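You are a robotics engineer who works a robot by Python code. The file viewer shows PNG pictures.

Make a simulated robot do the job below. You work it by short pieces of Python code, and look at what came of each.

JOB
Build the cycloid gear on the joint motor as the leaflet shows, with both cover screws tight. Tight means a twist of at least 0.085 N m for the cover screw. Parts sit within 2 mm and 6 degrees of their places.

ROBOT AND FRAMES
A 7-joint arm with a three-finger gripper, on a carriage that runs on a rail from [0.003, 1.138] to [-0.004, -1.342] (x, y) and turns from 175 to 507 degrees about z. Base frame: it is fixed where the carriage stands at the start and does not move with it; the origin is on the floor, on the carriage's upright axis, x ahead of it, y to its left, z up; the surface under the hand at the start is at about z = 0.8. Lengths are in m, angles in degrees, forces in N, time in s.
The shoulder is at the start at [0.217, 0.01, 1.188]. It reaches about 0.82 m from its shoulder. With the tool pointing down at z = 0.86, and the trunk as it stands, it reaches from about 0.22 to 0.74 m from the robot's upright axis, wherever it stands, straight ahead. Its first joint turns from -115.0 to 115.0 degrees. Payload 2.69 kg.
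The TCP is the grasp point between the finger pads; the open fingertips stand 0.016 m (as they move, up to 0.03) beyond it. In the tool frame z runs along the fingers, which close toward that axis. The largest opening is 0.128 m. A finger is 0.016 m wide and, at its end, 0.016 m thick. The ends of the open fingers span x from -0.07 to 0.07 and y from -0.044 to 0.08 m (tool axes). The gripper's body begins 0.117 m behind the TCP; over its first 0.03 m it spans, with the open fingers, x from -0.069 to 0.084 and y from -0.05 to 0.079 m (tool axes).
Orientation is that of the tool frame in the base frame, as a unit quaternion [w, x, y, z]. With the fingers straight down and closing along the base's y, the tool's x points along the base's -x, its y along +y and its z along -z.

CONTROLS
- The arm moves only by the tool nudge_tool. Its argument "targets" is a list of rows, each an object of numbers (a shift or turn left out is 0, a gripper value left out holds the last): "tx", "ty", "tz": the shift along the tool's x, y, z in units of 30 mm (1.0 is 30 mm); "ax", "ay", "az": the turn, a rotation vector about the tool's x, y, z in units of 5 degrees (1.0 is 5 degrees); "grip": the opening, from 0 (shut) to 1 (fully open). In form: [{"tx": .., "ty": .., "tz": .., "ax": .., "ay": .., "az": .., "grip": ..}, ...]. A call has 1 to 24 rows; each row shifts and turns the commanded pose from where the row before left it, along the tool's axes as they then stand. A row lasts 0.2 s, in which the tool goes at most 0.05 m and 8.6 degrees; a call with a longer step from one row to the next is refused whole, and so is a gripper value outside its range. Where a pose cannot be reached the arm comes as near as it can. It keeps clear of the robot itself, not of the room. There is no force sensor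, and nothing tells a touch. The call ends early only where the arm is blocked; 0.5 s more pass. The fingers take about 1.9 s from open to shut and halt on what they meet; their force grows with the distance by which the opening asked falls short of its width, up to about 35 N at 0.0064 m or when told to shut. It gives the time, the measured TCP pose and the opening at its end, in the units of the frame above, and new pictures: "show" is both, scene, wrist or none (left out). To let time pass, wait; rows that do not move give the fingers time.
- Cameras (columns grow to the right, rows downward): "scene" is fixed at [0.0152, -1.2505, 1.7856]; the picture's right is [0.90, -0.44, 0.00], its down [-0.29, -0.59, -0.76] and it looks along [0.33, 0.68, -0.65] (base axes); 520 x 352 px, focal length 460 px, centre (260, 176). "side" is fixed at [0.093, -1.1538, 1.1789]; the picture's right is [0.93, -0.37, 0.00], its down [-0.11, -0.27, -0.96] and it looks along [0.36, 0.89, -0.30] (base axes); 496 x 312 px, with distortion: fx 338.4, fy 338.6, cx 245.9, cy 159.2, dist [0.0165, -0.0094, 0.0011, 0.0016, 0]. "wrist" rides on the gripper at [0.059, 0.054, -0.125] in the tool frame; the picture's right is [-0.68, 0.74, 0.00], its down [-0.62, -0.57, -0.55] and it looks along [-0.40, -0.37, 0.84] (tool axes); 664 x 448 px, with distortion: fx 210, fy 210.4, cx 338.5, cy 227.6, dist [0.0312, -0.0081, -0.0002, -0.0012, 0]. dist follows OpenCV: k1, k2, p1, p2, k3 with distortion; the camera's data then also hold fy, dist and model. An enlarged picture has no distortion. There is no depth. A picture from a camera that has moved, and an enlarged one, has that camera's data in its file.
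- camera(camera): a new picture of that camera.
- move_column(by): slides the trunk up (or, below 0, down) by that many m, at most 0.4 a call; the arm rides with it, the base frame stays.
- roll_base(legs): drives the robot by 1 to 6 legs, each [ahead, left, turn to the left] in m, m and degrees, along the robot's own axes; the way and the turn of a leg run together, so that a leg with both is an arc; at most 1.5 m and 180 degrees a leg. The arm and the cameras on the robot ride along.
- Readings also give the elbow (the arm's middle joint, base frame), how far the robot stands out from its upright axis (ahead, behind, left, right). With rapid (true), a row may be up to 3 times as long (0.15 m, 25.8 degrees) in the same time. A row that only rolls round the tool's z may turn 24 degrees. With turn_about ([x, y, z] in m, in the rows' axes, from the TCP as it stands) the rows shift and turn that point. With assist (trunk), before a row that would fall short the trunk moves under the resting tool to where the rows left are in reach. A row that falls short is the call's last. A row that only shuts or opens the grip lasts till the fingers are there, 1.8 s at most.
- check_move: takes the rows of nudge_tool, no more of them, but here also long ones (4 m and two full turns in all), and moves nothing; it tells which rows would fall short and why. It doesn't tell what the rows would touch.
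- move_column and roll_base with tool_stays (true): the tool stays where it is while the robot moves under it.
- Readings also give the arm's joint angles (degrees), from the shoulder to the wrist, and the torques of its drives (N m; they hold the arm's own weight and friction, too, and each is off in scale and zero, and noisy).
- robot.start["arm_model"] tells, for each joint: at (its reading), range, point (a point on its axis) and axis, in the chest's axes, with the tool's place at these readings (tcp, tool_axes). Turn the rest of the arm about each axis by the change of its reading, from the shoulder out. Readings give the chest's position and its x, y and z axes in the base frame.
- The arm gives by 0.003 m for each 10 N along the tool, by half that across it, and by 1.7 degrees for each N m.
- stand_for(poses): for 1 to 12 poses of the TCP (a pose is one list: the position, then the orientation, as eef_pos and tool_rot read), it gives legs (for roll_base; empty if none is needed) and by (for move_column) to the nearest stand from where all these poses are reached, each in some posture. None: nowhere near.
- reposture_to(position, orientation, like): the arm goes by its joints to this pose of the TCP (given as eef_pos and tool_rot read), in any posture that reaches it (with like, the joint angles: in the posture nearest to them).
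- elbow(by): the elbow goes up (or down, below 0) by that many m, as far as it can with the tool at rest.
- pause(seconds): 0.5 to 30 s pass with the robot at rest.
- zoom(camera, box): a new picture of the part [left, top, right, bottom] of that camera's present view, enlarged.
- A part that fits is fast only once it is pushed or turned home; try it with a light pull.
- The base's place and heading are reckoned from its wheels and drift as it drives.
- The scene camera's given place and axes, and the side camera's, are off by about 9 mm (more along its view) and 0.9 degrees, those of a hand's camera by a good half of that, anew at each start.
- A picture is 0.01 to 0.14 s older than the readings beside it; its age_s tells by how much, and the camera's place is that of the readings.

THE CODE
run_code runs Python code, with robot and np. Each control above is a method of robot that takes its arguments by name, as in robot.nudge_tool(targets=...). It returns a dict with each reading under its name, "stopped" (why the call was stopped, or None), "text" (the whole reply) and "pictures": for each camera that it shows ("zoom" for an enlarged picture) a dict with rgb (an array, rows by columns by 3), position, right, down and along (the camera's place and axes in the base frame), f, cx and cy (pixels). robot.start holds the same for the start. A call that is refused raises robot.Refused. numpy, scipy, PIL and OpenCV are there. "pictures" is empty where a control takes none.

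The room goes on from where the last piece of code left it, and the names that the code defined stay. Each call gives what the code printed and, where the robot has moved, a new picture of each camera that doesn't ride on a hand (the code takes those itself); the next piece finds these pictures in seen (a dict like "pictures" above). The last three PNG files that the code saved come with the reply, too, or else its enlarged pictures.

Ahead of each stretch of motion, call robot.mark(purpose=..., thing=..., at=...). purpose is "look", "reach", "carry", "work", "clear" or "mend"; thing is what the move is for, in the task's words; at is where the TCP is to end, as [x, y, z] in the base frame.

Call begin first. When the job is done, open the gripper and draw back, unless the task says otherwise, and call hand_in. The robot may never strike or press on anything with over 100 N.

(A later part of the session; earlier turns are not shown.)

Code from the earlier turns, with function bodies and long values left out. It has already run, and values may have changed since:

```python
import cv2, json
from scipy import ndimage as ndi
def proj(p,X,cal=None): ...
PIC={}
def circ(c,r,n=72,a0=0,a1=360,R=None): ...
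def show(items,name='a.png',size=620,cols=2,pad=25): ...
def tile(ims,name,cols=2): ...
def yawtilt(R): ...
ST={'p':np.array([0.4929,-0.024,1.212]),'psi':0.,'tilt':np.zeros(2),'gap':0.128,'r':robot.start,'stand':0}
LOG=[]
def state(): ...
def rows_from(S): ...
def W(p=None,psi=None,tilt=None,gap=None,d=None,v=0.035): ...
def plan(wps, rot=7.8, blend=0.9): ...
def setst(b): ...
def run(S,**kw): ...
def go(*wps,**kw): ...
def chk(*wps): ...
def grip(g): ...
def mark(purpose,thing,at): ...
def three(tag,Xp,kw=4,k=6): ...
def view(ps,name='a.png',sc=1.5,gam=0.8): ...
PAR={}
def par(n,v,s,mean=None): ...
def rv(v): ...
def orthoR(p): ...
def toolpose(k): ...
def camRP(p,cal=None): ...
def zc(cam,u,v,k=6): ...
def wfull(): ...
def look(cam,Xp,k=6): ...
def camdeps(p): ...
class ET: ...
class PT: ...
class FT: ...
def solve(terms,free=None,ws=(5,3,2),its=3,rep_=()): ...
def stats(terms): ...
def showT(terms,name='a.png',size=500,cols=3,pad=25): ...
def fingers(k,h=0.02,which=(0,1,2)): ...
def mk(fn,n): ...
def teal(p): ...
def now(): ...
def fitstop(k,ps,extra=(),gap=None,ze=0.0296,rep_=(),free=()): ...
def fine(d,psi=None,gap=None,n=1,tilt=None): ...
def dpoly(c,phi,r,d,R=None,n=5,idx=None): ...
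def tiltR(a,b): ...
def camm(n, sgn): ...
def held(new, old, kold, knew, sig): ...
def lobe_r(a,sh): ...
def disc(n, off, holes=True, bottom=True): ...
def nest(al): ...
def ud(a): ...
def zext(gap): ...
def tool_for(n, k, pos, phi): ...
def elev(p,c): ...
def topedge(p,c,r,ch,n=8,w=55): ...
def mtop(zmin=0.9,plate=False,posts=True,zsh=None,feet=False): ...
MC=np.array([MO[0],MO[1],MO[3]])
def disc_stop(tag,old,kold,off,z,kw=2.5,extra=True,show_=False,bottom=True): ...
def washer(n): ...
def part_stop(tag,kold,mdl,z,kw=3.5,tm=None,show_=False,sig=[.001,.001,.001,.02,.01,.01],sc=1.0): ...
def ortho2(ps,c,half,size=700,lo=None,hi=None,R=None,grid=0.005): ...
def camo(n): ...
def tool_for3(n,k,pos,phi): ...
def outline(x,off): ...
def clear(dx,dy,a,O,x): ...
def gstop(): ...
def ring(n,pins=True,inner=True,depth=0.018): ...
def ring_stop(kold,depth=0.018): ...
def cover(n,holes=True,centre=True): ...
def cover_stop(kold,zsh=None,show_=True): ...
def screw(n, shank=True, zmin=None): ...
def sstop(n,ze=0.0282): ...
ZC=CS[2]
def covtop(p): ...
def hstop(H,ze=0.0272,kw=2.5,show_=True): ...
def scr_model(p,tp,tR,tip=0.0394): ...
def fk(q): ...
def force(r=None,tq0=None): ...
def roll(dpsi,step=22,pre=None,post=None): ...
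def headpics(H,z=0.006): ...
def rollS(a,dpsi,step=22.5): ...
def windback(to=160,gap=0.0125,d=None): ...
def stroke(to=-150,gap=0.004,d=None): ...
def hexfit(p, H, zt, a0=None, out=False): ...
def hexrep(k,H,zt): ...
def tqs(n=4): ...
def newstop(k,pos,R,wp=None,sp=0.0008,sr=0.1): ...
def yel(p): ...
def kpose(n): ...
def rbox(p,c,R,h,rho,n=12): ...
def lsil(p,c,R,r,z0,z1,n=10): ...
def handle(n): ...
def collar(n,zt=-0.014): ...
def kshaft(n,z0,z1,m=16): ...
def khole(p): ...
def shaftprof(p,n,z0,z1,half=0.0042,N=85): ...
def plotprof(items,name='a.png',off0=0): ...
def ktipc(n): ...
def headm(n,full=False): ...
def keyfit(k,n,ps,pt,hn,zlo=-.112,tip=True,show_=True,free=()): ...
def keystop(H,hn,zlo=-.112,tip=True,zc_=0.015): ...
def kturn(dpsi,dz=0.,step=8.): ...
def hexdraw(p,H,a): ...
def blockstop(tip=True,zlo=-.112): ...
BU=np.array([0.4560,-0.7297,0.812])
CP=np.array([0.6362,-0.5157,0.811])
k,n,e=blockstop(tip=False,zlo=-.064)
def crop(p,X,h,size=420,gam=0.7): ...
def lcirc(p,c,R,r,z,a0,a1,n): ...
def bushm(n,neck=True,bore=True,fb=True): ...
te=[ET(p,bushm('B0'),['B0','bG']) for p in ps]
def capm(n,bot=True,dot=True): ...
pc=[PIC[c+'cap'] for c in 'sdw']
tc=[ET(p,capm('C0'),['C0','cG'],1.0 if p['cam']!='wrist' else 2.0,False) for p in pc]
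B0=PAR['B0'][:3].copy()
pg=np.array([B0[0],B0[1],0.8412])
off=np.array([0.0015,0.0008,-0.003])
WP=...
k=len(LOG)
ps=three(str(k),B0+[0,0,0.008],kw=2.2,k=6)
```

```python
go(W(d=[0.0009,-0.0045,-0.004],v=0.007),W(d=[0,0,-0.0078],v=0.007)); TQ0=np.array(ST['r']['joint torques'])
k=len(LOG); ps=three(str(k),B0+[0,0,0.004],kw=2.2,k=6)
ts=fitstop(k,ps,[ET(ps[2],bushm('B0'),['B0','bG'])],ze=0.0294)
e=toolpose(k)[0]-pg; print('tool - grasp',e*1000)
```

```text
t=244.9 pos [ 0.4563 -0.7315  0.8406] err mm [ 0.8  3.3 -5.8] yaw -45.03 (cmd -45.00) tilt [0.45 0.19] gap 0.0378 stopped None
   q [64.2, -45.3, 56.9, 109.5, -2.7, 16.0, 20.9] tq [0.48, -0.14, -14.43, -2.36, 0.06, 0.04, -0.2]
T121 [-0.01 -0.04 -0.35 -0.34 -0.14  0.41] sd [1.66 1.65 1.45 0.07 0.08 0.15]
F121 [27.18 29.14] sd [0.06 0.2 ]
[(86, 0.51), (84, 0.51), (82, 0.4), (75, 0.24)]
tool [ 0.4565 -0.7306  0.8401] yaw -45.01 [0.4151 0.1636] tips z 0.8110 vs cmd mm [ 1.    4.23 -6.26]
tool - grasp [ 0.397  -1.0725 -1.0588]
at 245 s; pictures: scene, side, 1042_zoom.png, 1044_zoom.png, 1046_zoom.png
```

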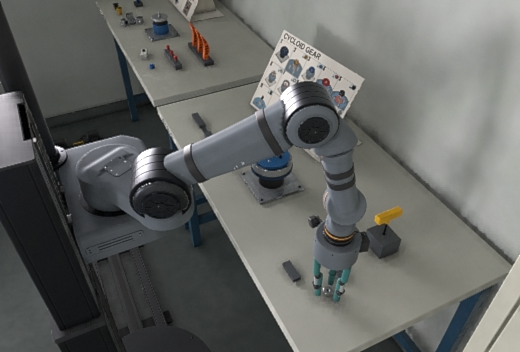

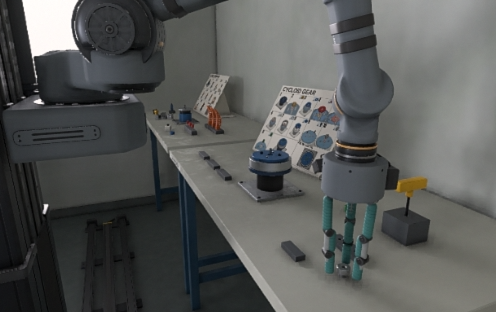

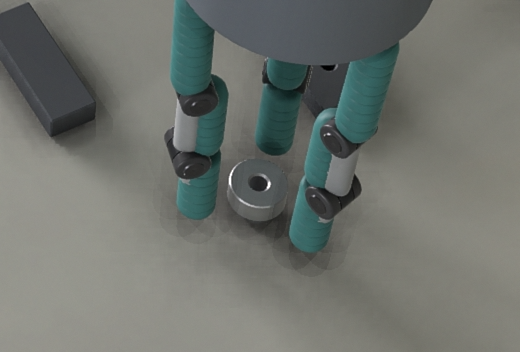

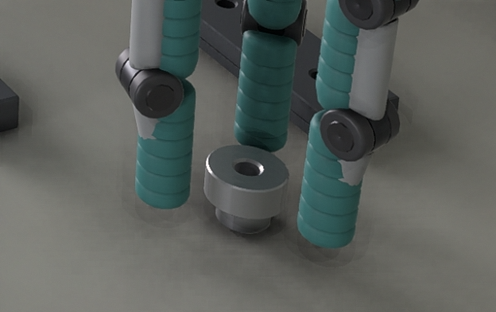

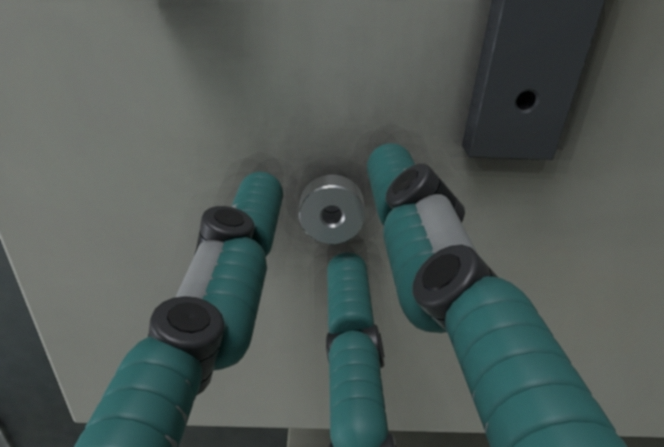

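```python
fine(np.array([-0.0002,0.0007,0.0015]),gap=0.017); force()
k=len(LOG); n='B%d'%k; ps=three(str(k),B0+[0,0,0.004],kw=2.2,k=6)
par(n,PAR['B0'],[.002,.002,.001,1e-5,.02,.02])
ts=fitstop(k,ps,[ET(p,bushm(n),[n,'bG']) for p in ps],ze=0.0288,free=[n],rep_=[n])
t0,tR=toolpose(k); c,R=kpose(n); print('bush top in tool',tR.T@(c-t0)*1000,'tips over flange bottom',(t0[2]-PAR['F%d'%k][1]-(c[2]-PAR['bG'][1]))*1000)
show([(p,bushm(n)(p)+fingers(k)(p)) for p in ps],'a.png',520,3)
```

```text
t=246.2 pos [ 0.4571 -0.7299  0.842 ] err mm [ 1.8  4.2 -5.9] yaw -44.92 (cmd -45.00) tilt [ 0.36 -0.03] gap 0.0236 stopped None
   q [64.3, -45.5, 56.4, 110.0, -2.6, 16.0, 20.9] tq [0.69, 0.03, -14.12, -2.48, 0.06, 0.11, -0.22]
force of hand on the part N [-0.1 -0.4 -0.5] twist about z 0.008 d7 -0.020
T122 [ 0.12  0.14 -0.43 -1.59 -1.16  0.99] sd [1.7  1.69 1.56 0.14 0.16 0.25]
F122 [19.51 28.46] sd [0.06 0.25]
B122 [ 455.59 -730.42  818.31    0.     -8.87    4.09] sd [0.13 0.15 0.15 0.01 8.43 8.98]
[(83, 0.38), (81, 0.4), (70, 0.39), (36, 0.21), (56, 0.39), (36, 0.33)]
tool [ 0.4556 -0.7305  0.8429] yaw -44.91 [0.3332 0.0554] tips z 0.8144 vs cmd mm [ 0.31  3.61 -5.02]
bush top in tool [-0.0362 -0.0398 24.5719] tips over flange bottom 5.677874468317579
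at 246 s; pictures: scene, side, a.png
```

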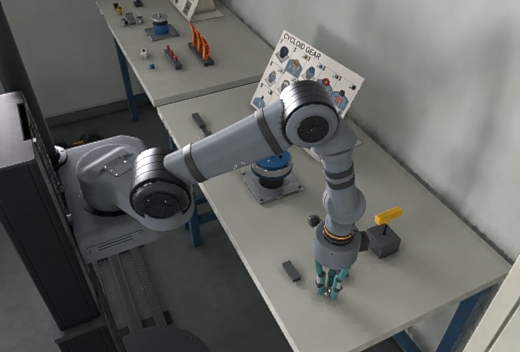

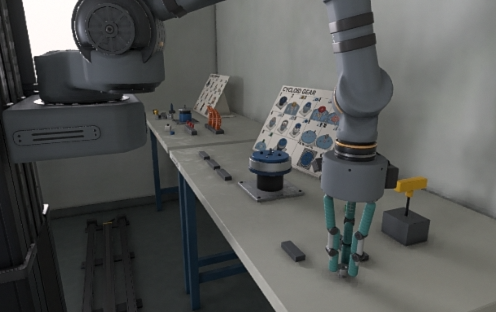

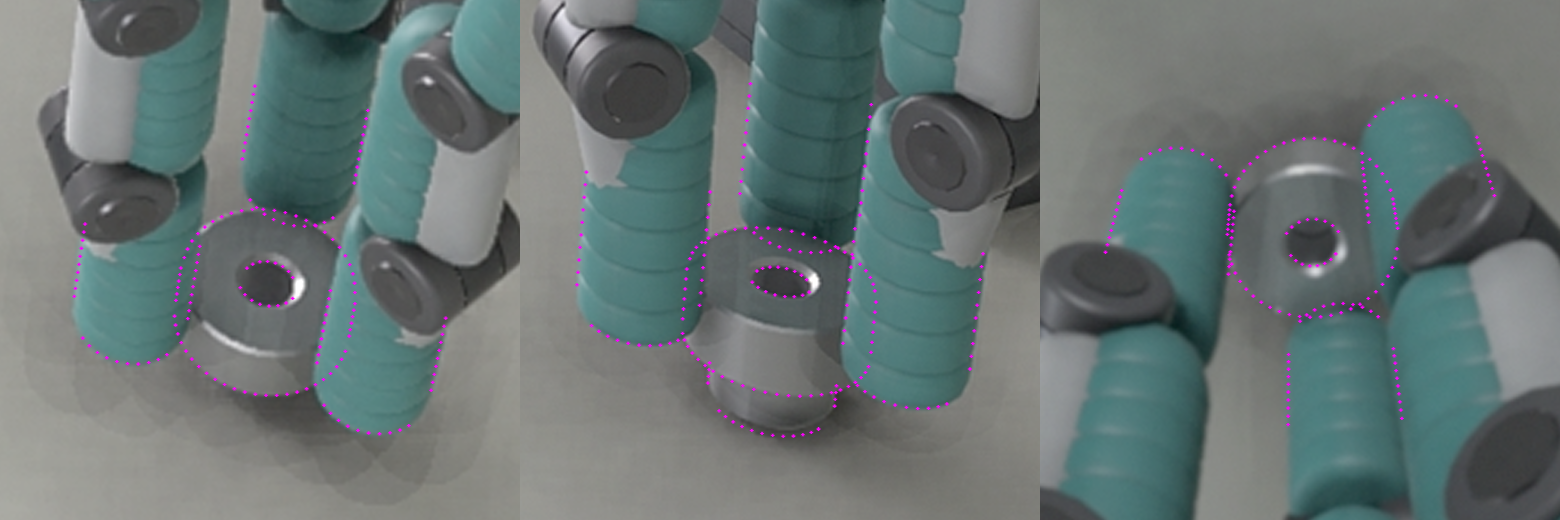

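```python
KB_=k; ZS=0.9276
ph=np.array([MC[0],MC[1],ZS+0.018+0.008+0.0246])-np.array([-0.0012,0.0015,-0.0017])
mark('carry','grey bush',ph); p0=ST['p'].copy()
WP=[W(d=[0,0,0.014],v=0.009),W(d=[0.004,0.02,0.05],v=0.028),W(p=[0.495,-0.48,0.99],tilt=[-0.35,0.15]),W(p=ph+[-0.003,-0.022,0.014]),W(p=ph,v=0.015)]
print(np.round(np.array(plan(WP))[:,[0,1,2,3,6]],4)); chk(*WP)
go(*WP); TQ0=np.array(ST['r']['joint torques'])
print(PAR['motor'],PAR['cS'])
```

```text
[[  0.4553  -0.7341   0.8528 -45.       0.017 ]
 [  0.4555  -0.7331   0.8633 -45.       0.017 ]
 [  0.4573  -0.7243   0.8865 -45.       0.017 ]
 [  0.4596  -0.7115   0.9102 -45.       0.017 ]
 [  0.4642  -0.6819   0.9227 -45.       0.017 ]
 [  0.4691  -0.6496   0.9334 -45.       0.017 ]
 [  0.4741  -0.6174   0.9442 -45.       0.017 ]
 [  0.479   -0.5851   0.9549 -45.       0.017 ]
 [  0.4839  -0.5529   0.9657 -45.       0.017 ]
 [  0.4888  -0.5206   0.9765 -45.       0.017 ]
 [  0.4937  -0.4883   0.987  -45.       0.017 ]
 [  0.4986  -0.4548   0.9906 -45.       0.017 ]
 [  0.5035  -0.4208   0.9915 -45.       0.017 ]
 [  0.5083  -0.3868   0.9924 -45.       0.017 ]
 [  0.5132  -0.3528   0.9932 -45.       0.017 ]
 [  0.5172  -0.3245   0.9918 -45.       0.017 ]
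 [  0.519   -0.3115   0.9842 -45.       0.017 ]
 [  0.5199  -0.3047   0.9799 -45.       0.017 ]]
18 rows; every row is in reach
t=250.2 pos [ 0.5208 -0.3028  0.9802] err mm [0.9 1.9 0.3] yaw -45.03 (cmd -45.00) tilt [ 0.11 -0.04] gap 0.0236 stopped None
   q [18.9, -54.6, 38.6, 100.4, -12.3, 47.6, 68.3] tq [1.34, -0.51, -14.44, -4.39, 0.18, 0.01, -0.19]
[ 0.5187 -0.3032  0.8752  0.899   0.0046  0.0275  0.7818  0.0035  0.9276  0.003   0.911   0.0627] [ 0.5184 -0.3029  0.9081  0.7762 -0.0044  0.0009]
at 250 s; pictures: scene, side
```

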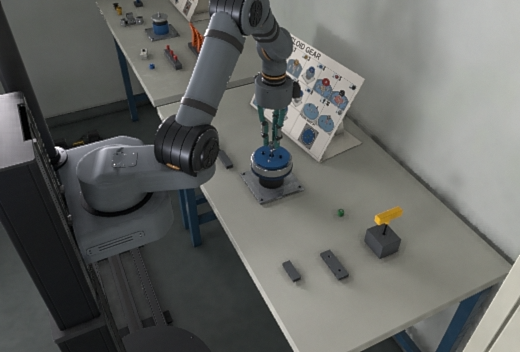

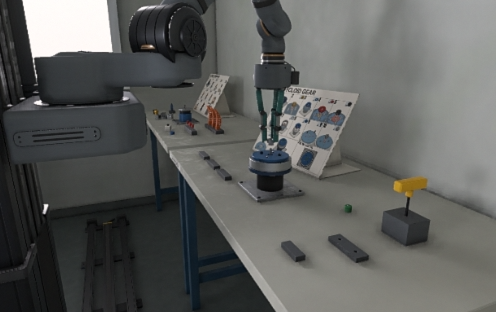

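```python
import io,contextlib
MZ=np.array([MC[0],MC[1],ZS]); PLAST=[122]
def partstop(pre,model,geo,zc_,hgt,cov=True,kw=2.2):
    k=len(LOG); n=pre+'%d'%k; k0=PLAST[0]
    ps=three(str(k),[MC[0],MC[1],zc_],kw=kw,k=6); pz=look('wrist',[MC[0],MC[1],zc_],4); PIC['wz%d'%k]=pz
    tcv=[ET(ps[2],covtop,['cS','motor'])] if cov else []
    with contextlib.redirect_stdout(io.StringIO()): tf=fitstop(k,ps,tcv,ze=0.0285)
    held(n,pre+'%d'%k0,k0,k,[.001,.001,.001,1e-5,.02,.02]); PLAST[0]=k
    te=[ET(p,model(n),[n,geo]) for p in (ps[0],ps[1],pz)]
    solve(te,free=[n],ws=(6,3),its=2); solve(te+tf,free=[n,'T%d'%k,'F%d'%k],ws=(3,2),its=2,rep_=[n]); stats(te)
    c,R=kpose(n); b=c-R[:,2]*hgt; t0,tR=toolpose(k)
    print('tilt',np.round(np.degrees(PAR[n][4:]),2),'top rel axis/cover',np.round((c-[MC[0],MC[1],ZC])*1000,2),'bottom rel shaft top',np.round((b-MZ)*1000,2))
    print('top in tool',np.round(tR.T@(c-t0)*1000,2),'tool rel axis/cover',np.round((t0-[MC[0],MC[1],ZC])*1000,2),'tool tilt',np.round(yawtilt(tR)[1],2),'tool-cmd',np.round((t0-ST['p'])*1000,2))
    sh=lambda p:[circ(MZ,0.003,10),circ([MC[0],MC[1],ZC],0.0082,12)]
    show([(p,model(n)(p)+sh(p)) for p in (ps[0],ps[1],pz)],'a.png',560,3); return k,n,b-MZ
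k,n,e=partstop('B',bushm,'bG',0.935,0.018)
```

```text
B123 [ 519.91 -303.11  954.     -2.59   -7.74    4.72] sd [ 0.09  0.11  0.08  0.01  8.26 10.62]
[(39, 0.36), (70, 0.57), (39, 0.4)]
tilt [-0.44  0.27] top rel axis/cover [ 1.21  0.14 45.91] bottom rel shaft top [1.13 0.   8.4 ]
top in tool [-0.07 -0.13 24.51] tool rel axis/cover [ 1.26  0.21 70.42] tool tilt [0.15 0.02] tool-cmd [ 0.06  1.71 -1.39]
at 250 s; pictures: a.png
```

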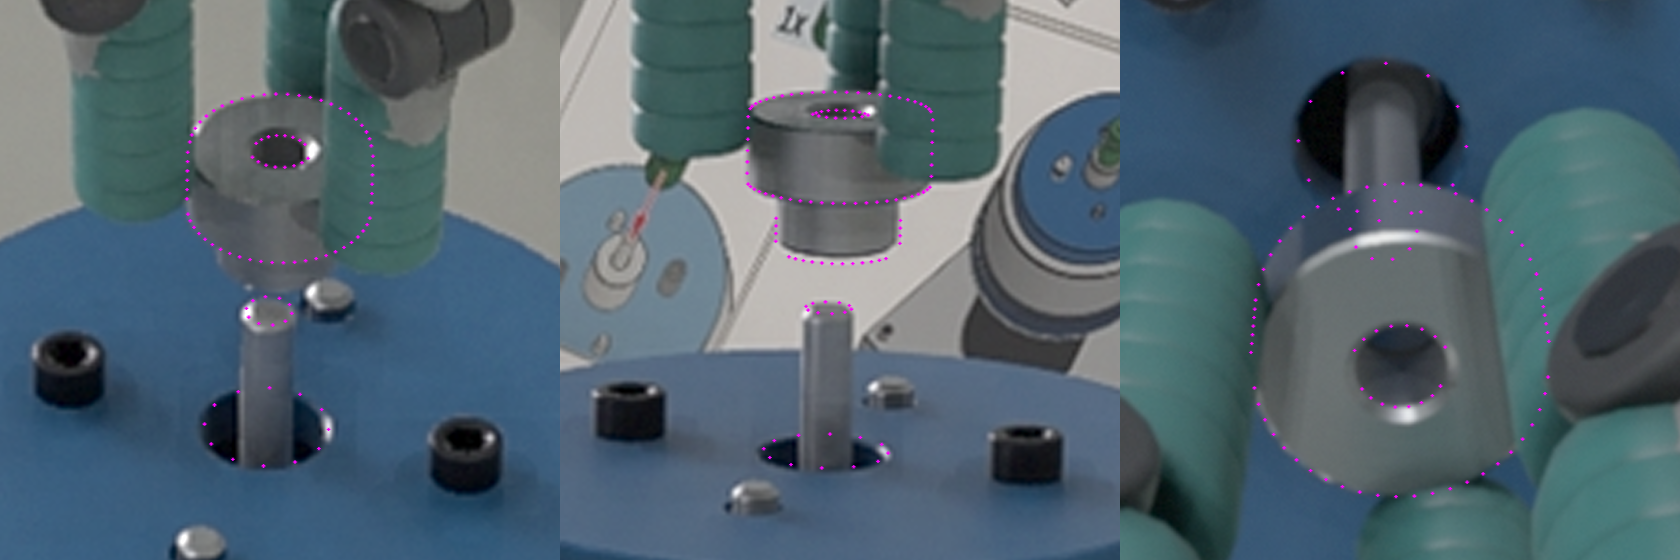

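```python
mark('carry','grey bush',ST['p']+[-0.0013,0,-0.0365])
go(W(d=[-0.0013,-0.0001,-0.005],v=0.006),W(d=[0,0,-0.009],v=0.005)); force()
k,n,e=partstop('B',bushm,'bG',0.928,0.018)
```

```text
t=251.5 pos [ 0.5193 -0.3031  0.9645] err mm [ 0.7  1.7 -1.4] yaw -45.03 (cmd -45.00) tilt [ 0.11 -0.04] gap 0.0236 stopped None
   q [22.6, -59.3, 42.1, 98.6, -11.7, 45.6, 69.7] tq [0.13, 0.21, -14.22, -4.97, 0.11, 0.13, -0.2]
force of hand on the part N [0.7 0.7 0.2] twist about z 0.007 d7 -0.010
B124 [ 518.49 -303.12  939.87   -1.78   -4.06  -15.29] sd [ 0.09  0.1   0.08  0.01  8.53 10.48]
[(36, 0.37), (63, 0.62), (41, 0.34)]
tilt [-0.23 -0.88] top rel axis/cover [-0.21  0.13 31.78] bottom rel shaft top [ 0.07  0.06 -5.72]
top in tool [ 0.01 -0.23 24.57] tool rel axis/cover [-0.01  0.23 56.35] tool tilt [0.13 0.07] tool-cmd [ 0.09  1.83 -1.46]
at 251 s; pictures: scene, side, a.png
```

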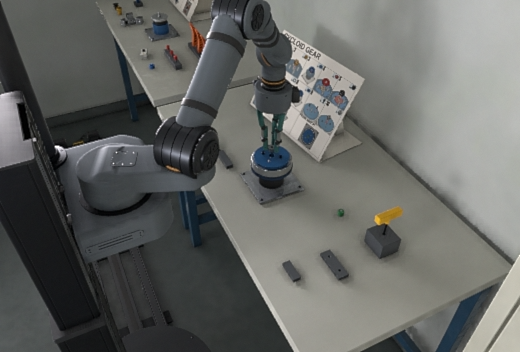

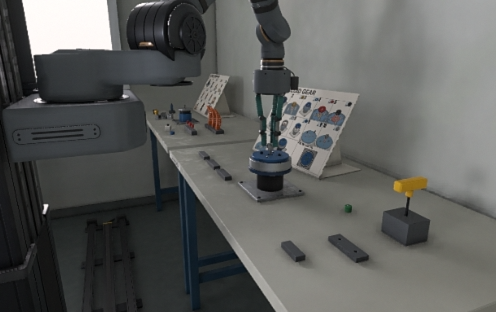

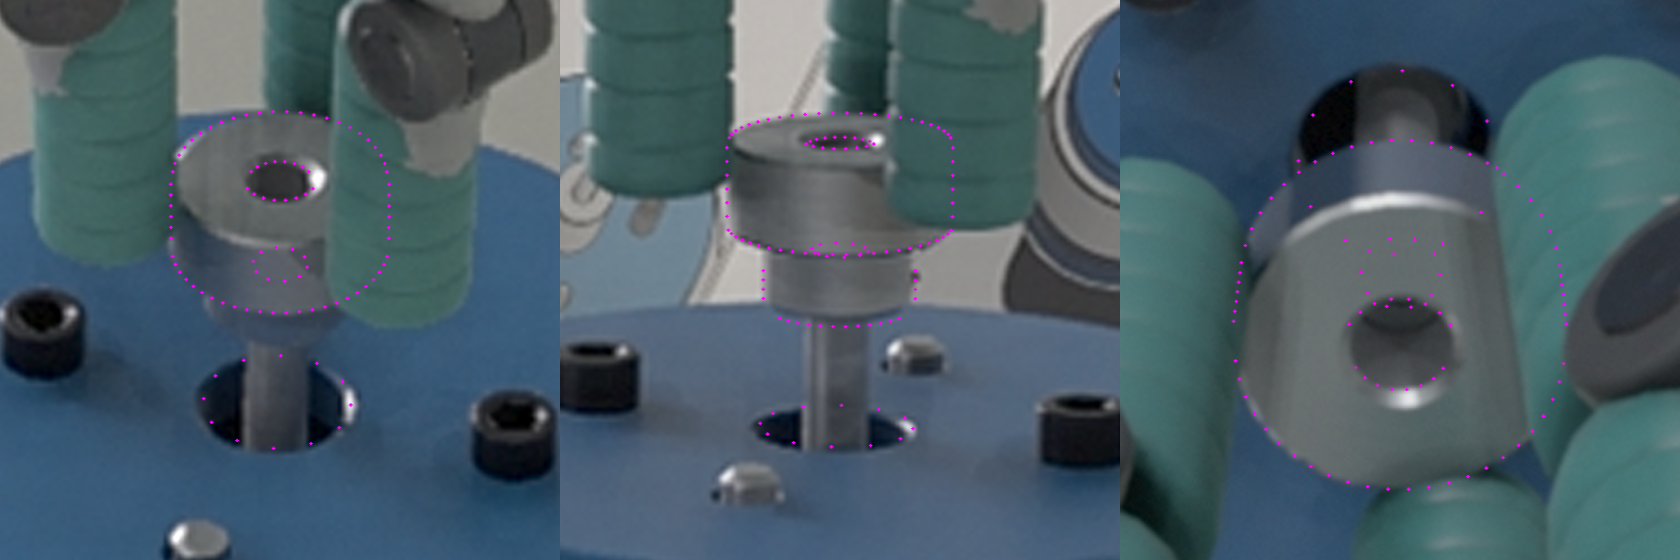

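```python
go(W(d=[0,-0.0001,-0.012],v=0.008),W(d=[0,0,-0.0108],v=0.004)); force()
bm=lambda n: bushm(n,neck=False)
k,n,e=partstop('B',bm,'bG',0.916,0.018,cov=True)
```

```text
t=253.0 pos [ 0.5186 -0.303   0.9422] err mm [ 0.   1.9 -0.9] yaw -45.03 (cmd -45.00) tilt [ 0.11 -0.04] gap 0.0236 stopped None
   q [22.8, -59.5, 45.3, 98.6, -10.6, 41.8, 70.8] tq [0.92, -0.58, -13.87, -3.95, 0.19, -0.16, -0.24]
force of hand on the part N [ 0.1  0.5 -2.2] twist about z 0.052 d7 -0.050
B125 [ 518.78 -302.76  917.83   -1.92   -8.26   -8.4 ] sd [ 0.1   0.1   0.09  0.01  9.98 12.65]
[(36, 0.33), (34, 0.18), (38, 0.47)]
tilt [-0.47 -0.48] top rel axis/cover [0.08 0.49 9.74] bottom rel shaft top [  0.23   0.34 -27.76]
top in tool [-0.01 -0.17 24.65] tool rel axis/cover [ 0.18  0.57 34.39] tool tilt [ 0.11 -0.03] tool-cmd [ 0.28  2.27 -0.62]
at 253 s; pictures: scene, side, a.png
```

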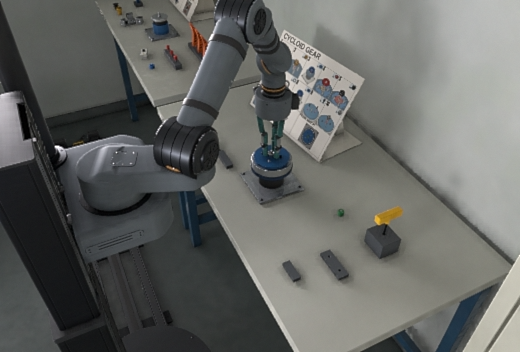

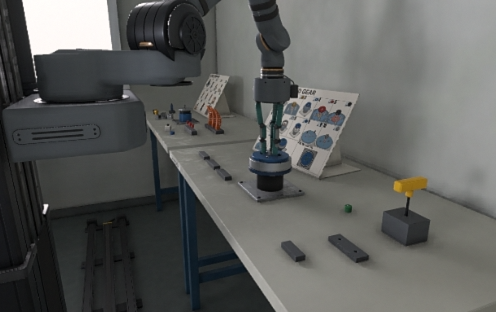

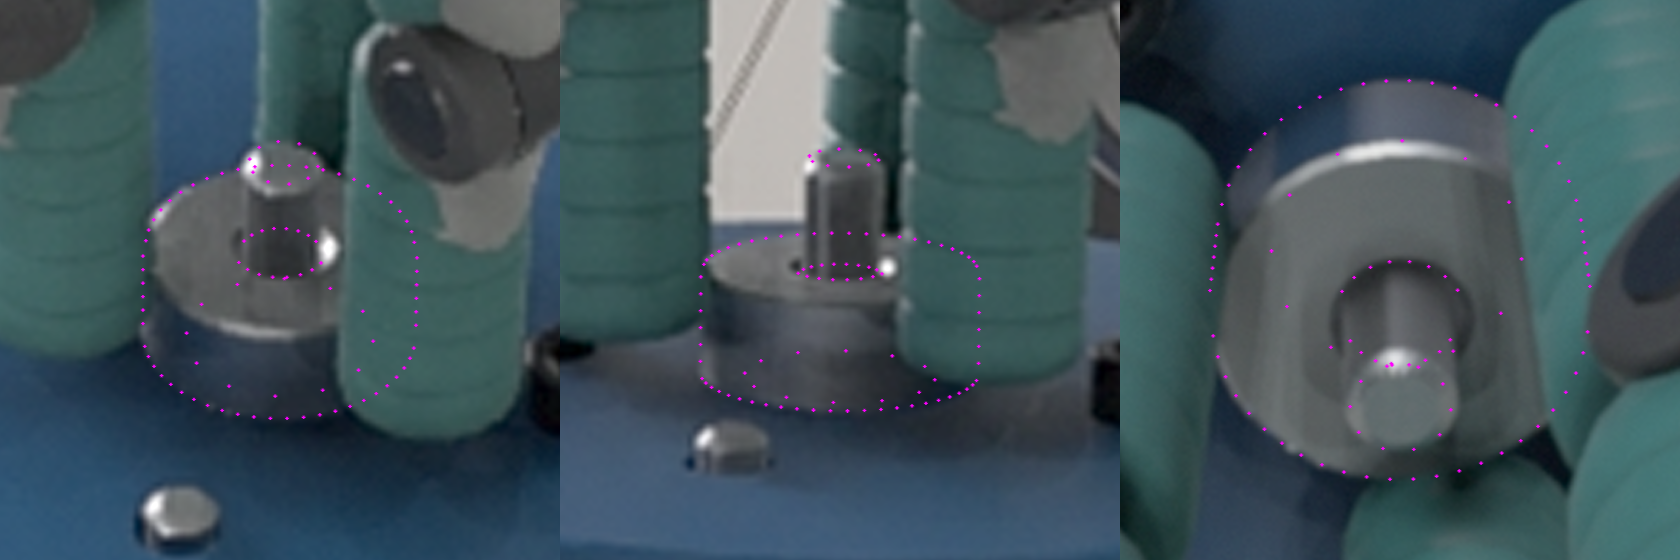

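```python
C0=PAR['C0'][:3].copy(); pg=np.array([C0[0],C0[1],0.8325]); off=np.array([0.0015,0.0024,-0.004])
mark('clear','grey bush',ST['p']+[0,0,0.026])
grip(0.029)
mark('reach','green cap',pg)
WP=[W(d=[0,0,0.028],v=0.016),W(p=[0.565,-0.39,0.968],gap=0.033),W(p=pg-off+[-0.012,0.022,0.062]),W(p=pg-off+[0,0,0.02],v=0.02)]
print(np.round(np.array(plan(WP))[:,[0,1,2,3,6]],4)); chk(*WP)
go(*WP); TQ0=np.array(ST['r']['joint torques'])
k=len(LOG); ps=three(str(k),C0+[0,0,0.008],kw=2.2,k=6)
ts=fitstop(k,ps,[ET(ps[2],capm('C0'),['C0','cG'],1.0,False)],ze=0.029)
print('tool - grasp',(toolpose(k)[0]-pg)*1000)
show([(p,capm('C0')(p)+fingers(k)(p)) for p in ps],'a.png',520,3)
pb=[look(c,[MC[0],MC[1],0.915],6) for c in ('scene','side')]
par('BS',[MC[0],MC[1],0.9177,0,0,0],[.002,.002,.002,1e-5,.02,.02]); te=[ET(p,bushm('BS',neck=False,bore=False),['BS','bG']) for p in pb]; solve(te,free=['BS'],ws=(4,3,2),rep_=['BS'])
showT(te,'b.png',520,2)
```

```text
t=253.6 pos [ 0.5193 -0.3019  0.9417] err mm [ 0.7  3.  -1.4] yaw -44.92 (cmd -45.00) tilt [ 0.17 -0.19] gap 0.0282 stopped None
   q [22.9, -59.7, 45.3, 98.8, -10.5, 41.4, 70.9] tq [0.32, 0.32, -14.46, -4.58, 0.01, 0.15, -0.29]
[[  0.5186  -0.3049   0.9518 -45.       0.029 ]
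 [  0.5191  -0.3059   0.967  -45.       0.029 ]
 [  0.5314  -0.3285   0.9702 -45.       0.033 ]
 [  0.548   -0.3588   0.9691 -45.       0.033 ]
 [  0.5643  -0.3887   0.9664 -45.       0.033 ]
 [  0.579   -0.4155   0.9513 -45.       0.033 ]
 [  0.5934  -0.4417   0.9341 -45.       0.033 ]
 [  0.6078  -0.468    0.9169 -45.       0.033 ]
 [  0.6214  -0.4928   0.8998 -45.       0.033 ]
 [  0.6278  -0.5044   0.8828 -45.       0.033 ]
 [  0.6326  -0.5133   0.8658 -45.       0.033 ]
 [  0.6353  -0.5182   0.8565 -45.       0.033 ]]
12 rows; every row is in reach
t=256.5 pos [ 0.636  -0.5168  0.8553] err mm [ 0.7  1.4 -1.2] yaw -44.92 (cmd -45.00) tilt [ 0.47 -0.07] gap 0.0324 stopped None
   q [30.2, -35.4, 65.3, 78.0, -10.6, 42.6, 38.8] tq [1.19, -0.52, -16.96, -4.08, 0.1, 0.03, -0.19]
T127 [-0.18 -0.63 -0.27 -0.67  0.09 -0.37] sd [1.64 1.6  1.57 0.09 0.1  0.2 ]
F127 [24.47 28.76] sd [0.07 0.23]
[(87, 0.34), (89, 0.23), (82, 0.68), (66, 0.44)]
tool [ 0.636  -0.5161  0.8546] yaw -44.93 [ 0.3884 -0.0627] tips z 0.8258 vs cmd mm [ 0.77  2.09 -1.95]
tool - grasp [-0.7294 -0.3101 22.052 ]
BS [ 518.53 -303.17  918.07   -0.      6.03   -1.06] sd [ 0.18  0.31  0.18  0.01 11.63 11.49]
at 256 s; pictures: scene, side, a.png, b.png
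```

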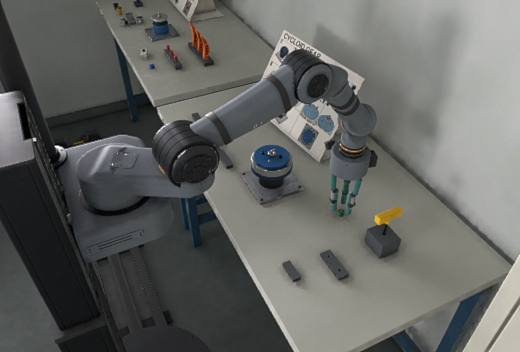

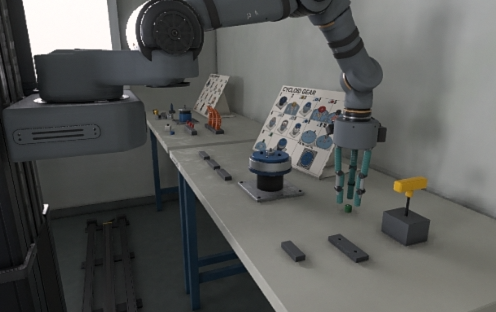

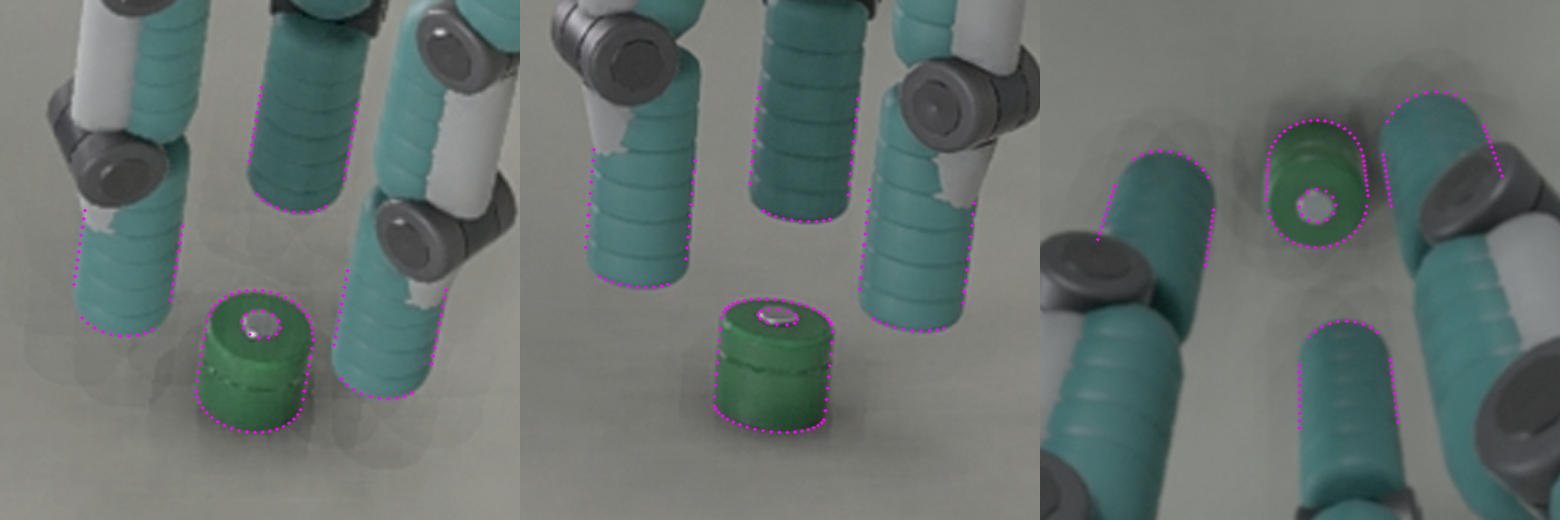

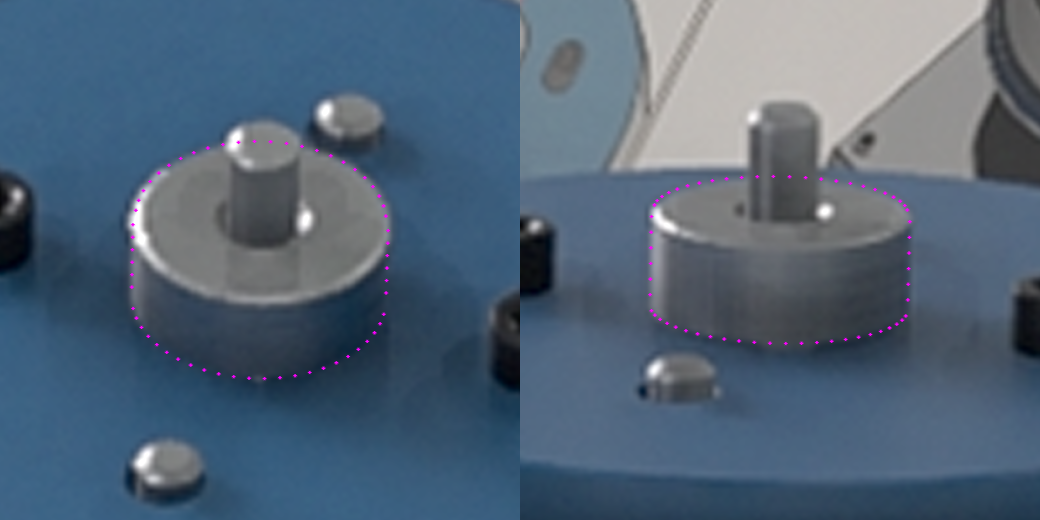

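```python
go(W(d=[0.0008,0.0002,-0.0212],v=0.011)); TQ0=np.array(ST['r']['joint torques'])
grip(0.010); force()
k=len(LOG); n='C%d'%k; ps=three(str(k),C0+[0,0,-0.002],kw=2.2,k=6)
def green(p):
    q=dict(p); a=ndi.gaussian_filter(p['rgb'].astype(np.float32),(0.7,0.7,0)); R,Gc,B=a[...,0],a[...,1],a[...,2]
    t=np.clip((Gc-B)/(Gc+12),0.05,0.4)*12
    q['fi']=np.stack([t,0.6*np.sqrt(Gc+4),0*t],-1); return q
par(n,PAR['C0'],[.002,.002,.001,1e-5,.02,.02])
ts=fitstop(k,ps,[ET(green(p),capm(n),[n,'cG'],1.0,True) for p in ps],ze=0.0282,free=[n],rep_=[n])
t0,tR=toolpose(k); c,R=kpose(n); print('cap top in tool',tR.T@(c-t0)*1000,'tips over cap bottom',(t0[2]-PAR['F%d'%k][1]-(c[2]-PAR['cG'][1]))*1000)
show([(p,capm(n)(p)+fingers(k)(p)) for p in ps],'a.png',520,3)
```

```text
t=257.5 pos [ 0.6375 -0.5146  0.8335] err mm [ 1.4  3.4 -1.8] yaw -45.03 (cmd -45.00) tilt [ 0.32 -0.13] gap 0.0324 stopped None
   q [29.6, -34.7, 68.8, 76.3, -10.0, 40.5, 39.5] tq [1.22, -0.48, -17.19, -3.98, 0.18, 0.01, -0.19]
t=258.6 pos [ 0.6374 -0.5145  0.8335] err mm [ 1.3  3.5 -1.8] yaw -45.03 (cmd -45.00) tilt [ 0.32 -0.13] gap 0.0175 stopped None
   q [29.6, -34.8, 68.7, 76.3, -10.0, 40.4, 39.5] tq [0.72, -0.11, -16.89, -4.27, 0.12, 0.1, -0.22]
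force of hand on the part N [ 0.2 -0.  -0.2] twist about z 0.027 d7 -0.030
T129 [ 0.04  0.05 -0.45 -0.94 -0.67 -0.65] sd [1.72 1.72 1.69 0.2  0.23 0.3 ]
F129 [16.61 27.93] sd [0.07 0.28]
C129 [ 636.38 -514.13  815.99   -0.     -2.     -1.11] sd [ 0.21  0.24  0.19  0.01 13.03 13.69]
[(77, 0.44), (69, 0.39), (65, 0.54), (24, 0.15), (26, 0.34), (26, 0.56)]
tool [ 0.6365 -0.5141  0.8326] yaw -45.02 [ 0.3077 -0.1154] tips z 0.8047 vs cmd mm [ 0.4  3.9 -2.7]
cap top in tool [-0.0201 -0.2014 16.6054] tips over cap bottom 4.669843788666195
at 259 s; pictures: scene, side, a.png
```

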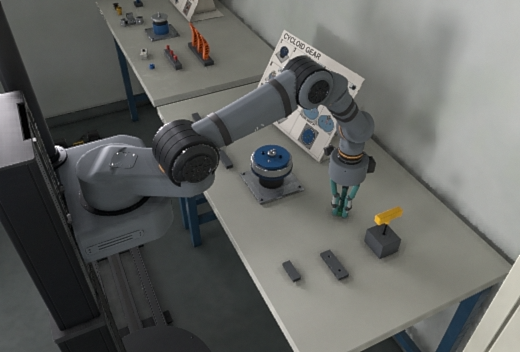

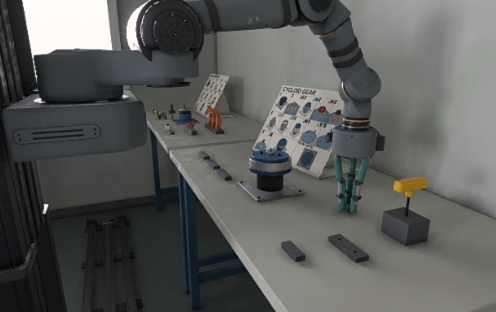

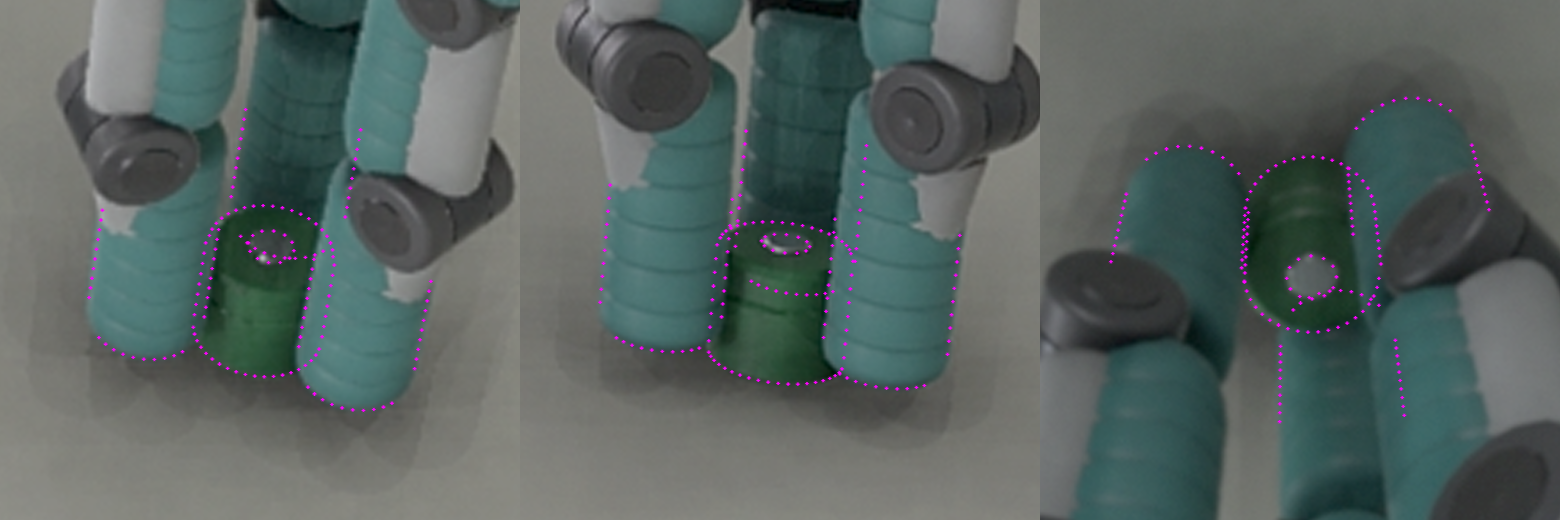

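```python
PLAST[0]=k
ph=np.array([MC[0],MC[1],ZS+0.007+0.0326])-np.array([0.0001,0.0018,-0.0014])
mark('carry','green cap',ph)
WP=[W(d=[0,0,0.02],v=0.016),W(p=[0.622,-0.49,0.905],v=0.03),W(p=[0.58,-0.41,0.976]),W(p=ph+[0.012,-0.021,0.012]),W(p=ph,v=0.015)]
print(np.round(np.array(plan(WP))[:,[0,1,2,3,6]],4)); chk(*WP)
go(*WP); TQ0=np.array(ST['r']['joint torques'])
def covtop2(p):
    l=covtop(p); return [l[0]]+l[2:4]+l[-2:] if p['cam']=='wrist' else [l[0]]+l[-2:]
def capstop(zc_):
    k=len(LOG); n='C%d'%k; k0=PLAST[0]
    ps=three(str(k),[MC[0],MC[1],zc_],kw=2.2,k=6); pz=look('wrist',[MC[0],MC[1],zc_],4)
    with contextlib.redirect_stdout(io.StringIO()): tf=fitstop(k,ps,[ET(ps[2],covtop2,['cS','motor'])],ze=0.028)
    held(n,'C%d'%k0,k0,k,[.001,.001,.001,1e-5,.02,.02]); PLAST[0]=k
    te=[ET(green(p),capm(n),[n,'cG']) for p in (ps[0],ps[1],pz)]
    solve(te,free=[n],ws=(6,3),its=2); solve(te+tf,free=[n,'T%d'%k,'F%d'%k],ws=(3,2),its=2,rep_=[n]); stats(te)
    c,R=kpose(n); b=c-R[:,2]*PAR['cG'][1]; t0,tR=toolpose(k)
    print('tilt',np.round(np.degrees(PAR[n][4:]),2),'bottom rel shaft top',np.round((b-MZ)*1000,2),'bottom over bush top %.2f'%((b[2]-0.9179)*1000))
    print('top in tool',np.round(tR.T@(c-t0)*1000,2),'tool rel axis/cover',np.round((t0-[MC[0],MC[1],ZC])*1000,2),'tool tilt',np.round(yawtilt(tR)[1],2),'tool-cmd',np.round((t0-ST['p'])*1000,2))
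    sh=lambda p:[circ(MZ,0.003,10),circ([MC[0],MC[1],0.9178],0.0115,16)]
    show([(p,capm(n)(p)+sh(p)) for p in (ps[0],ps[1],pz)],'a.png',560,3); return k,n,b-MZ
k,n,e=capstop(0.935)
```

```text
[[  0.6361  -0.518    0.8441 -45.       0.01  ]
 [  0.6338  -0.5135   0.863  -45.       0.01  ]
 [  0.6268  -0.4995   0.8882 -45.       0.01  ]
 [  0.6177  -0.4817   0.9122 -45.       0.01  ]
 [  0.6049  -0.4575   0.9338 -45.       0.01  ]
 [  0.5922  -0.4332   0.9554 -45.       0.01  ]
 [  0.5787  -0.4081   0.9742 -45.       0.01  ]
 [  0.5615  -0.3786   0.9777 -45.       0.01  ]
 [  0.5438  -0.3485   0.9794 -45.       0.01  ]
 [  0.5292  -0.3236   0.9787 -45.       0.01  ]
 [  0.5223  -0.3114   0.9723 -45.       0.01  ]
 [  0.5186  -0.305    0.9686 -45.       0.01  ]]
12 rows; every row is in reach
t=261.5 pos [ 0.5175 -0.3036  0.9673] err mm [-1.1  1.4 -1.3] yaw -45.03 (cmd -45.00) tilt [ 0.32 -0.13] gap 0.0175 stopped None
   q [19.6, -55.6, 39.8, 101.5, -11.4, 44.6, 69.3] tq [1.16, 0.09, -14.17, -4.62, 0.18, 0.17, -0.27]
C130 [ 517.51 -304.21  949.95   -0.43    1.28   -0.4 ] sd [ 0.11  0.14  0.1   0.01  9.64 11.94]
[(28, 0.98), (30, 0.36), (27, 0.62)]
tilt [ 0.07 -0.02] bottom rel shaft top [-1.18 -0.94  6.36] bottom over bush top 16.06
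top in tool [-0.22 -0.05 17.35] tool rel axis/cover [-1.33 -0.84 59.21] tool tilt [ 0.22 -0.08] tool-cmd [-1.23  0.96 -1.29]
at 261 s; pictures: scene, side, a.png
```

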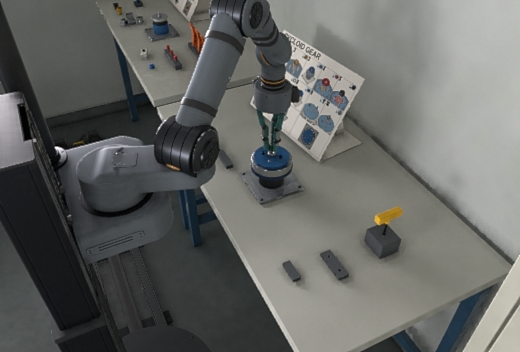

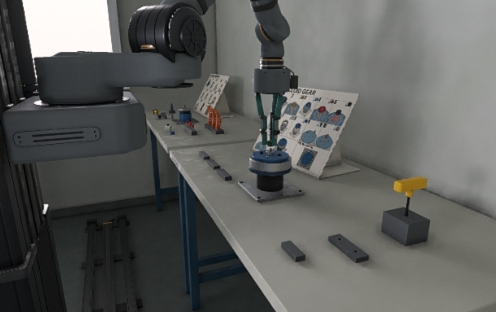

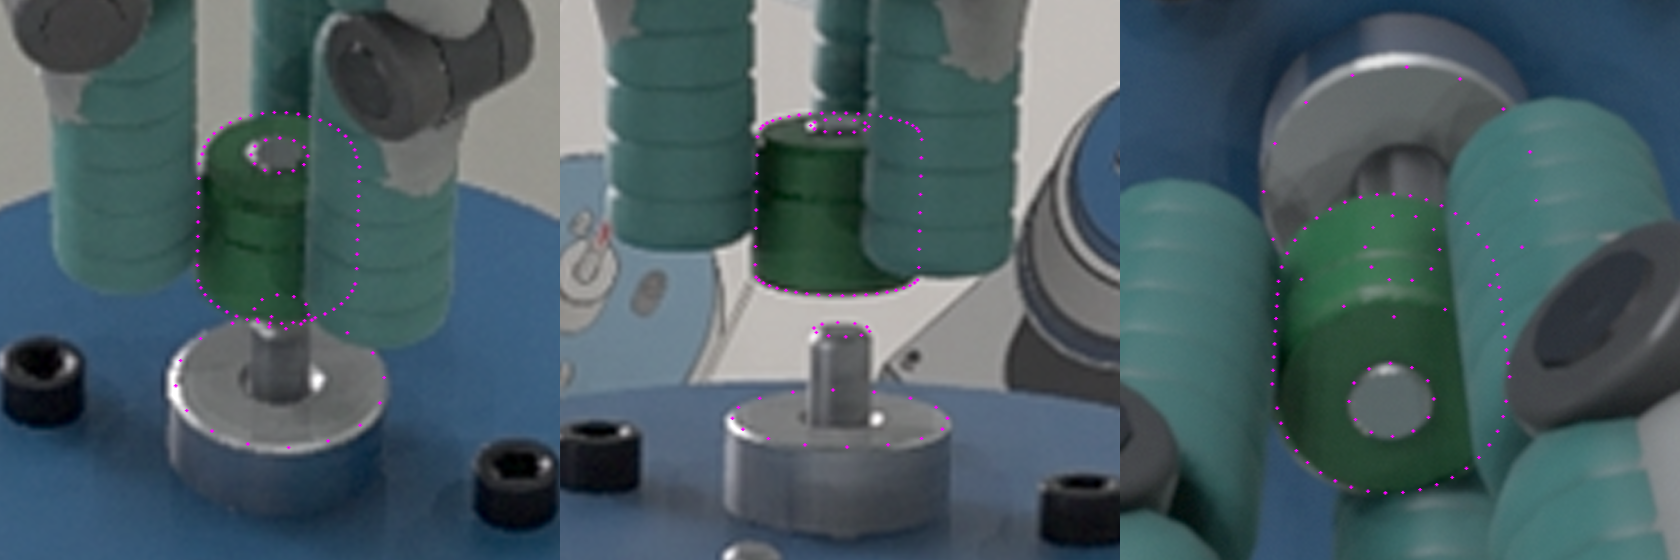

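```python
mark('carry','green cap',ST['p']+[0.0012,0.0007,-0.0165])
go(W(d=[0.0012,0.0007,-0.003],v=0.004),W(d=[0,0,-0.0074],v=0.004)); force()
k,n,e=capstop(0.928)
```

```text
t=262.4 pos [ 0.5201 -0.3035  0.9593] err mm [0.3 0.8 1.1] yaw -45.03 (cmd -45.00) tilt [ 0.21 -0.09] gap 0.0175 stopped None
   q [19.3, -55.2, 41.4, 100.8, -11.1, 43.8, 69.4] tq [1.04, -0.05, -12.99, -4.19, 0.12, -0.4, -0.2]
force of hand on the part N [ 1.4  1.  -5.1] twist about z -0.056 d7 0.070
C131 [ 519.16 -302.69  942.28   -1.09    1.17   -3.75] sd [ 0.1   0.13  0.1   0.01  9.13 11.17]
[(26, 0.65), (29, 0.35), (28, 0.39)]
tilt [ 0.07 -0.22] bottom rel shaft top [ 0.53  0.57 -1.31] bottom over bush top 8.39
top in tool [ 0.01  0.08 16.97] tool rel axis/cover [ 0.42  0.44 51.16] tool tilt [ 0.17 -0.01] tool-cmd [-0.68  1.54  1.05]
at 262 s; pictures: scene, side, a.png
```

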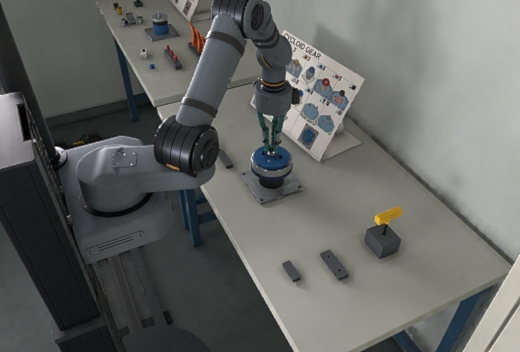

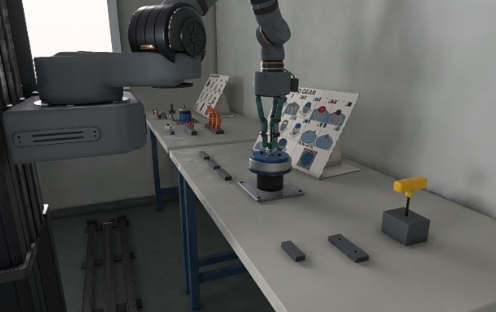

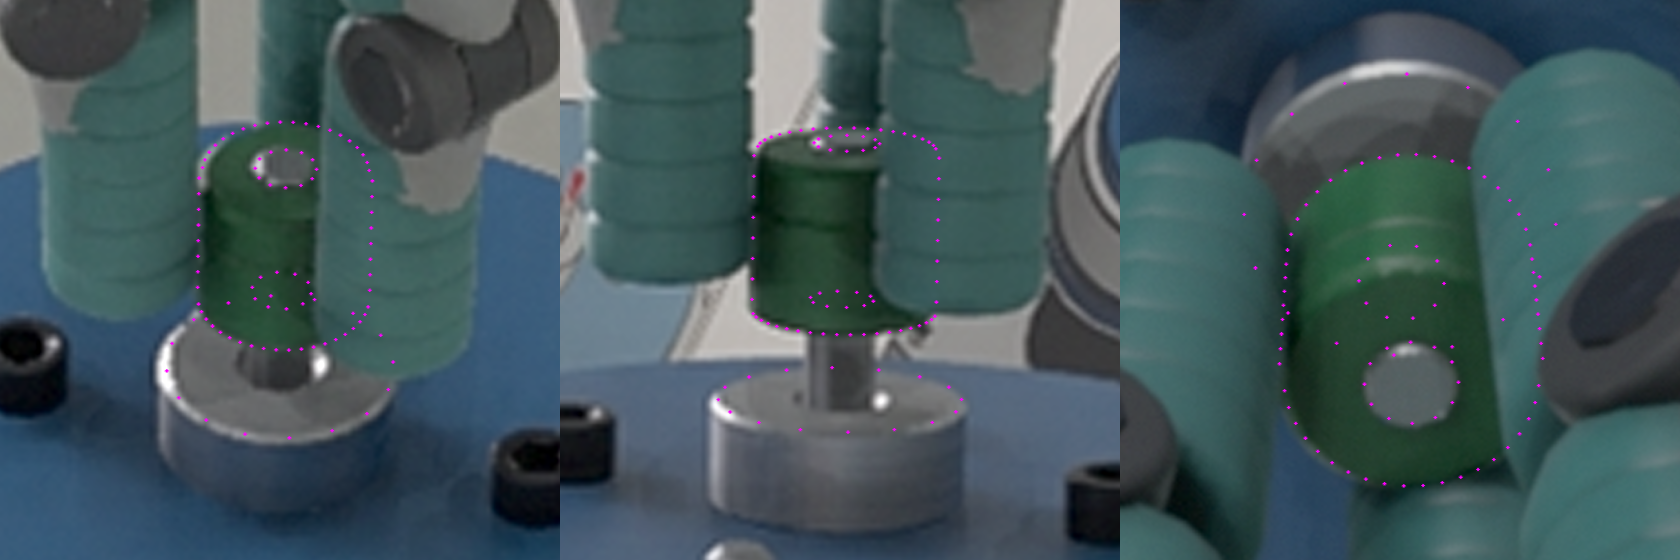

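```python
fine(np.array([-0.0009,-0.0009,0.0]),n=1); force()
k,n,e=capstop(0.928)
```

```text
t=262.7 pos [ 0.5189 -0.3037  0.9577] err mm [ 0.   1.5 -0.5] yaw -45.03 (cmd -45.00) tilt [ 0.21 -0.09] gap 0.0175 stopped None
   q [19.4, -55.3, 41.5, 101.0, -11.0, 43.4, 69.5] tq [1.09, -0.37, -14.51, -4.57, 0.15, -0.12, -0.2]
force of hand on the part N [ 0.2  0.7 -0.4] twist about z -0.052 d7 0.070
C132 [ 519.15 -302.93  940.52    0.25    1.42   -8.29] sd [ 0.1   0.13  0.1   0.01  9.08 11.19]
[(24, 0.56), (30, 0.36), (27, 0.29)]
tilt [ 0.08 -0.48] bottom rel shaft top [ 0.59  0.34 -3.06] bottom over bush top 6.64
top in tool [ 0.01  0.03 17.12] tool rel axis/cover [ 0.45  0.23 49.55] tool tilt [0.22 0.03] tool-cmd [ 0.25  2.23 -0.55]
at 263 s; pictures: scene, side, a.png
```

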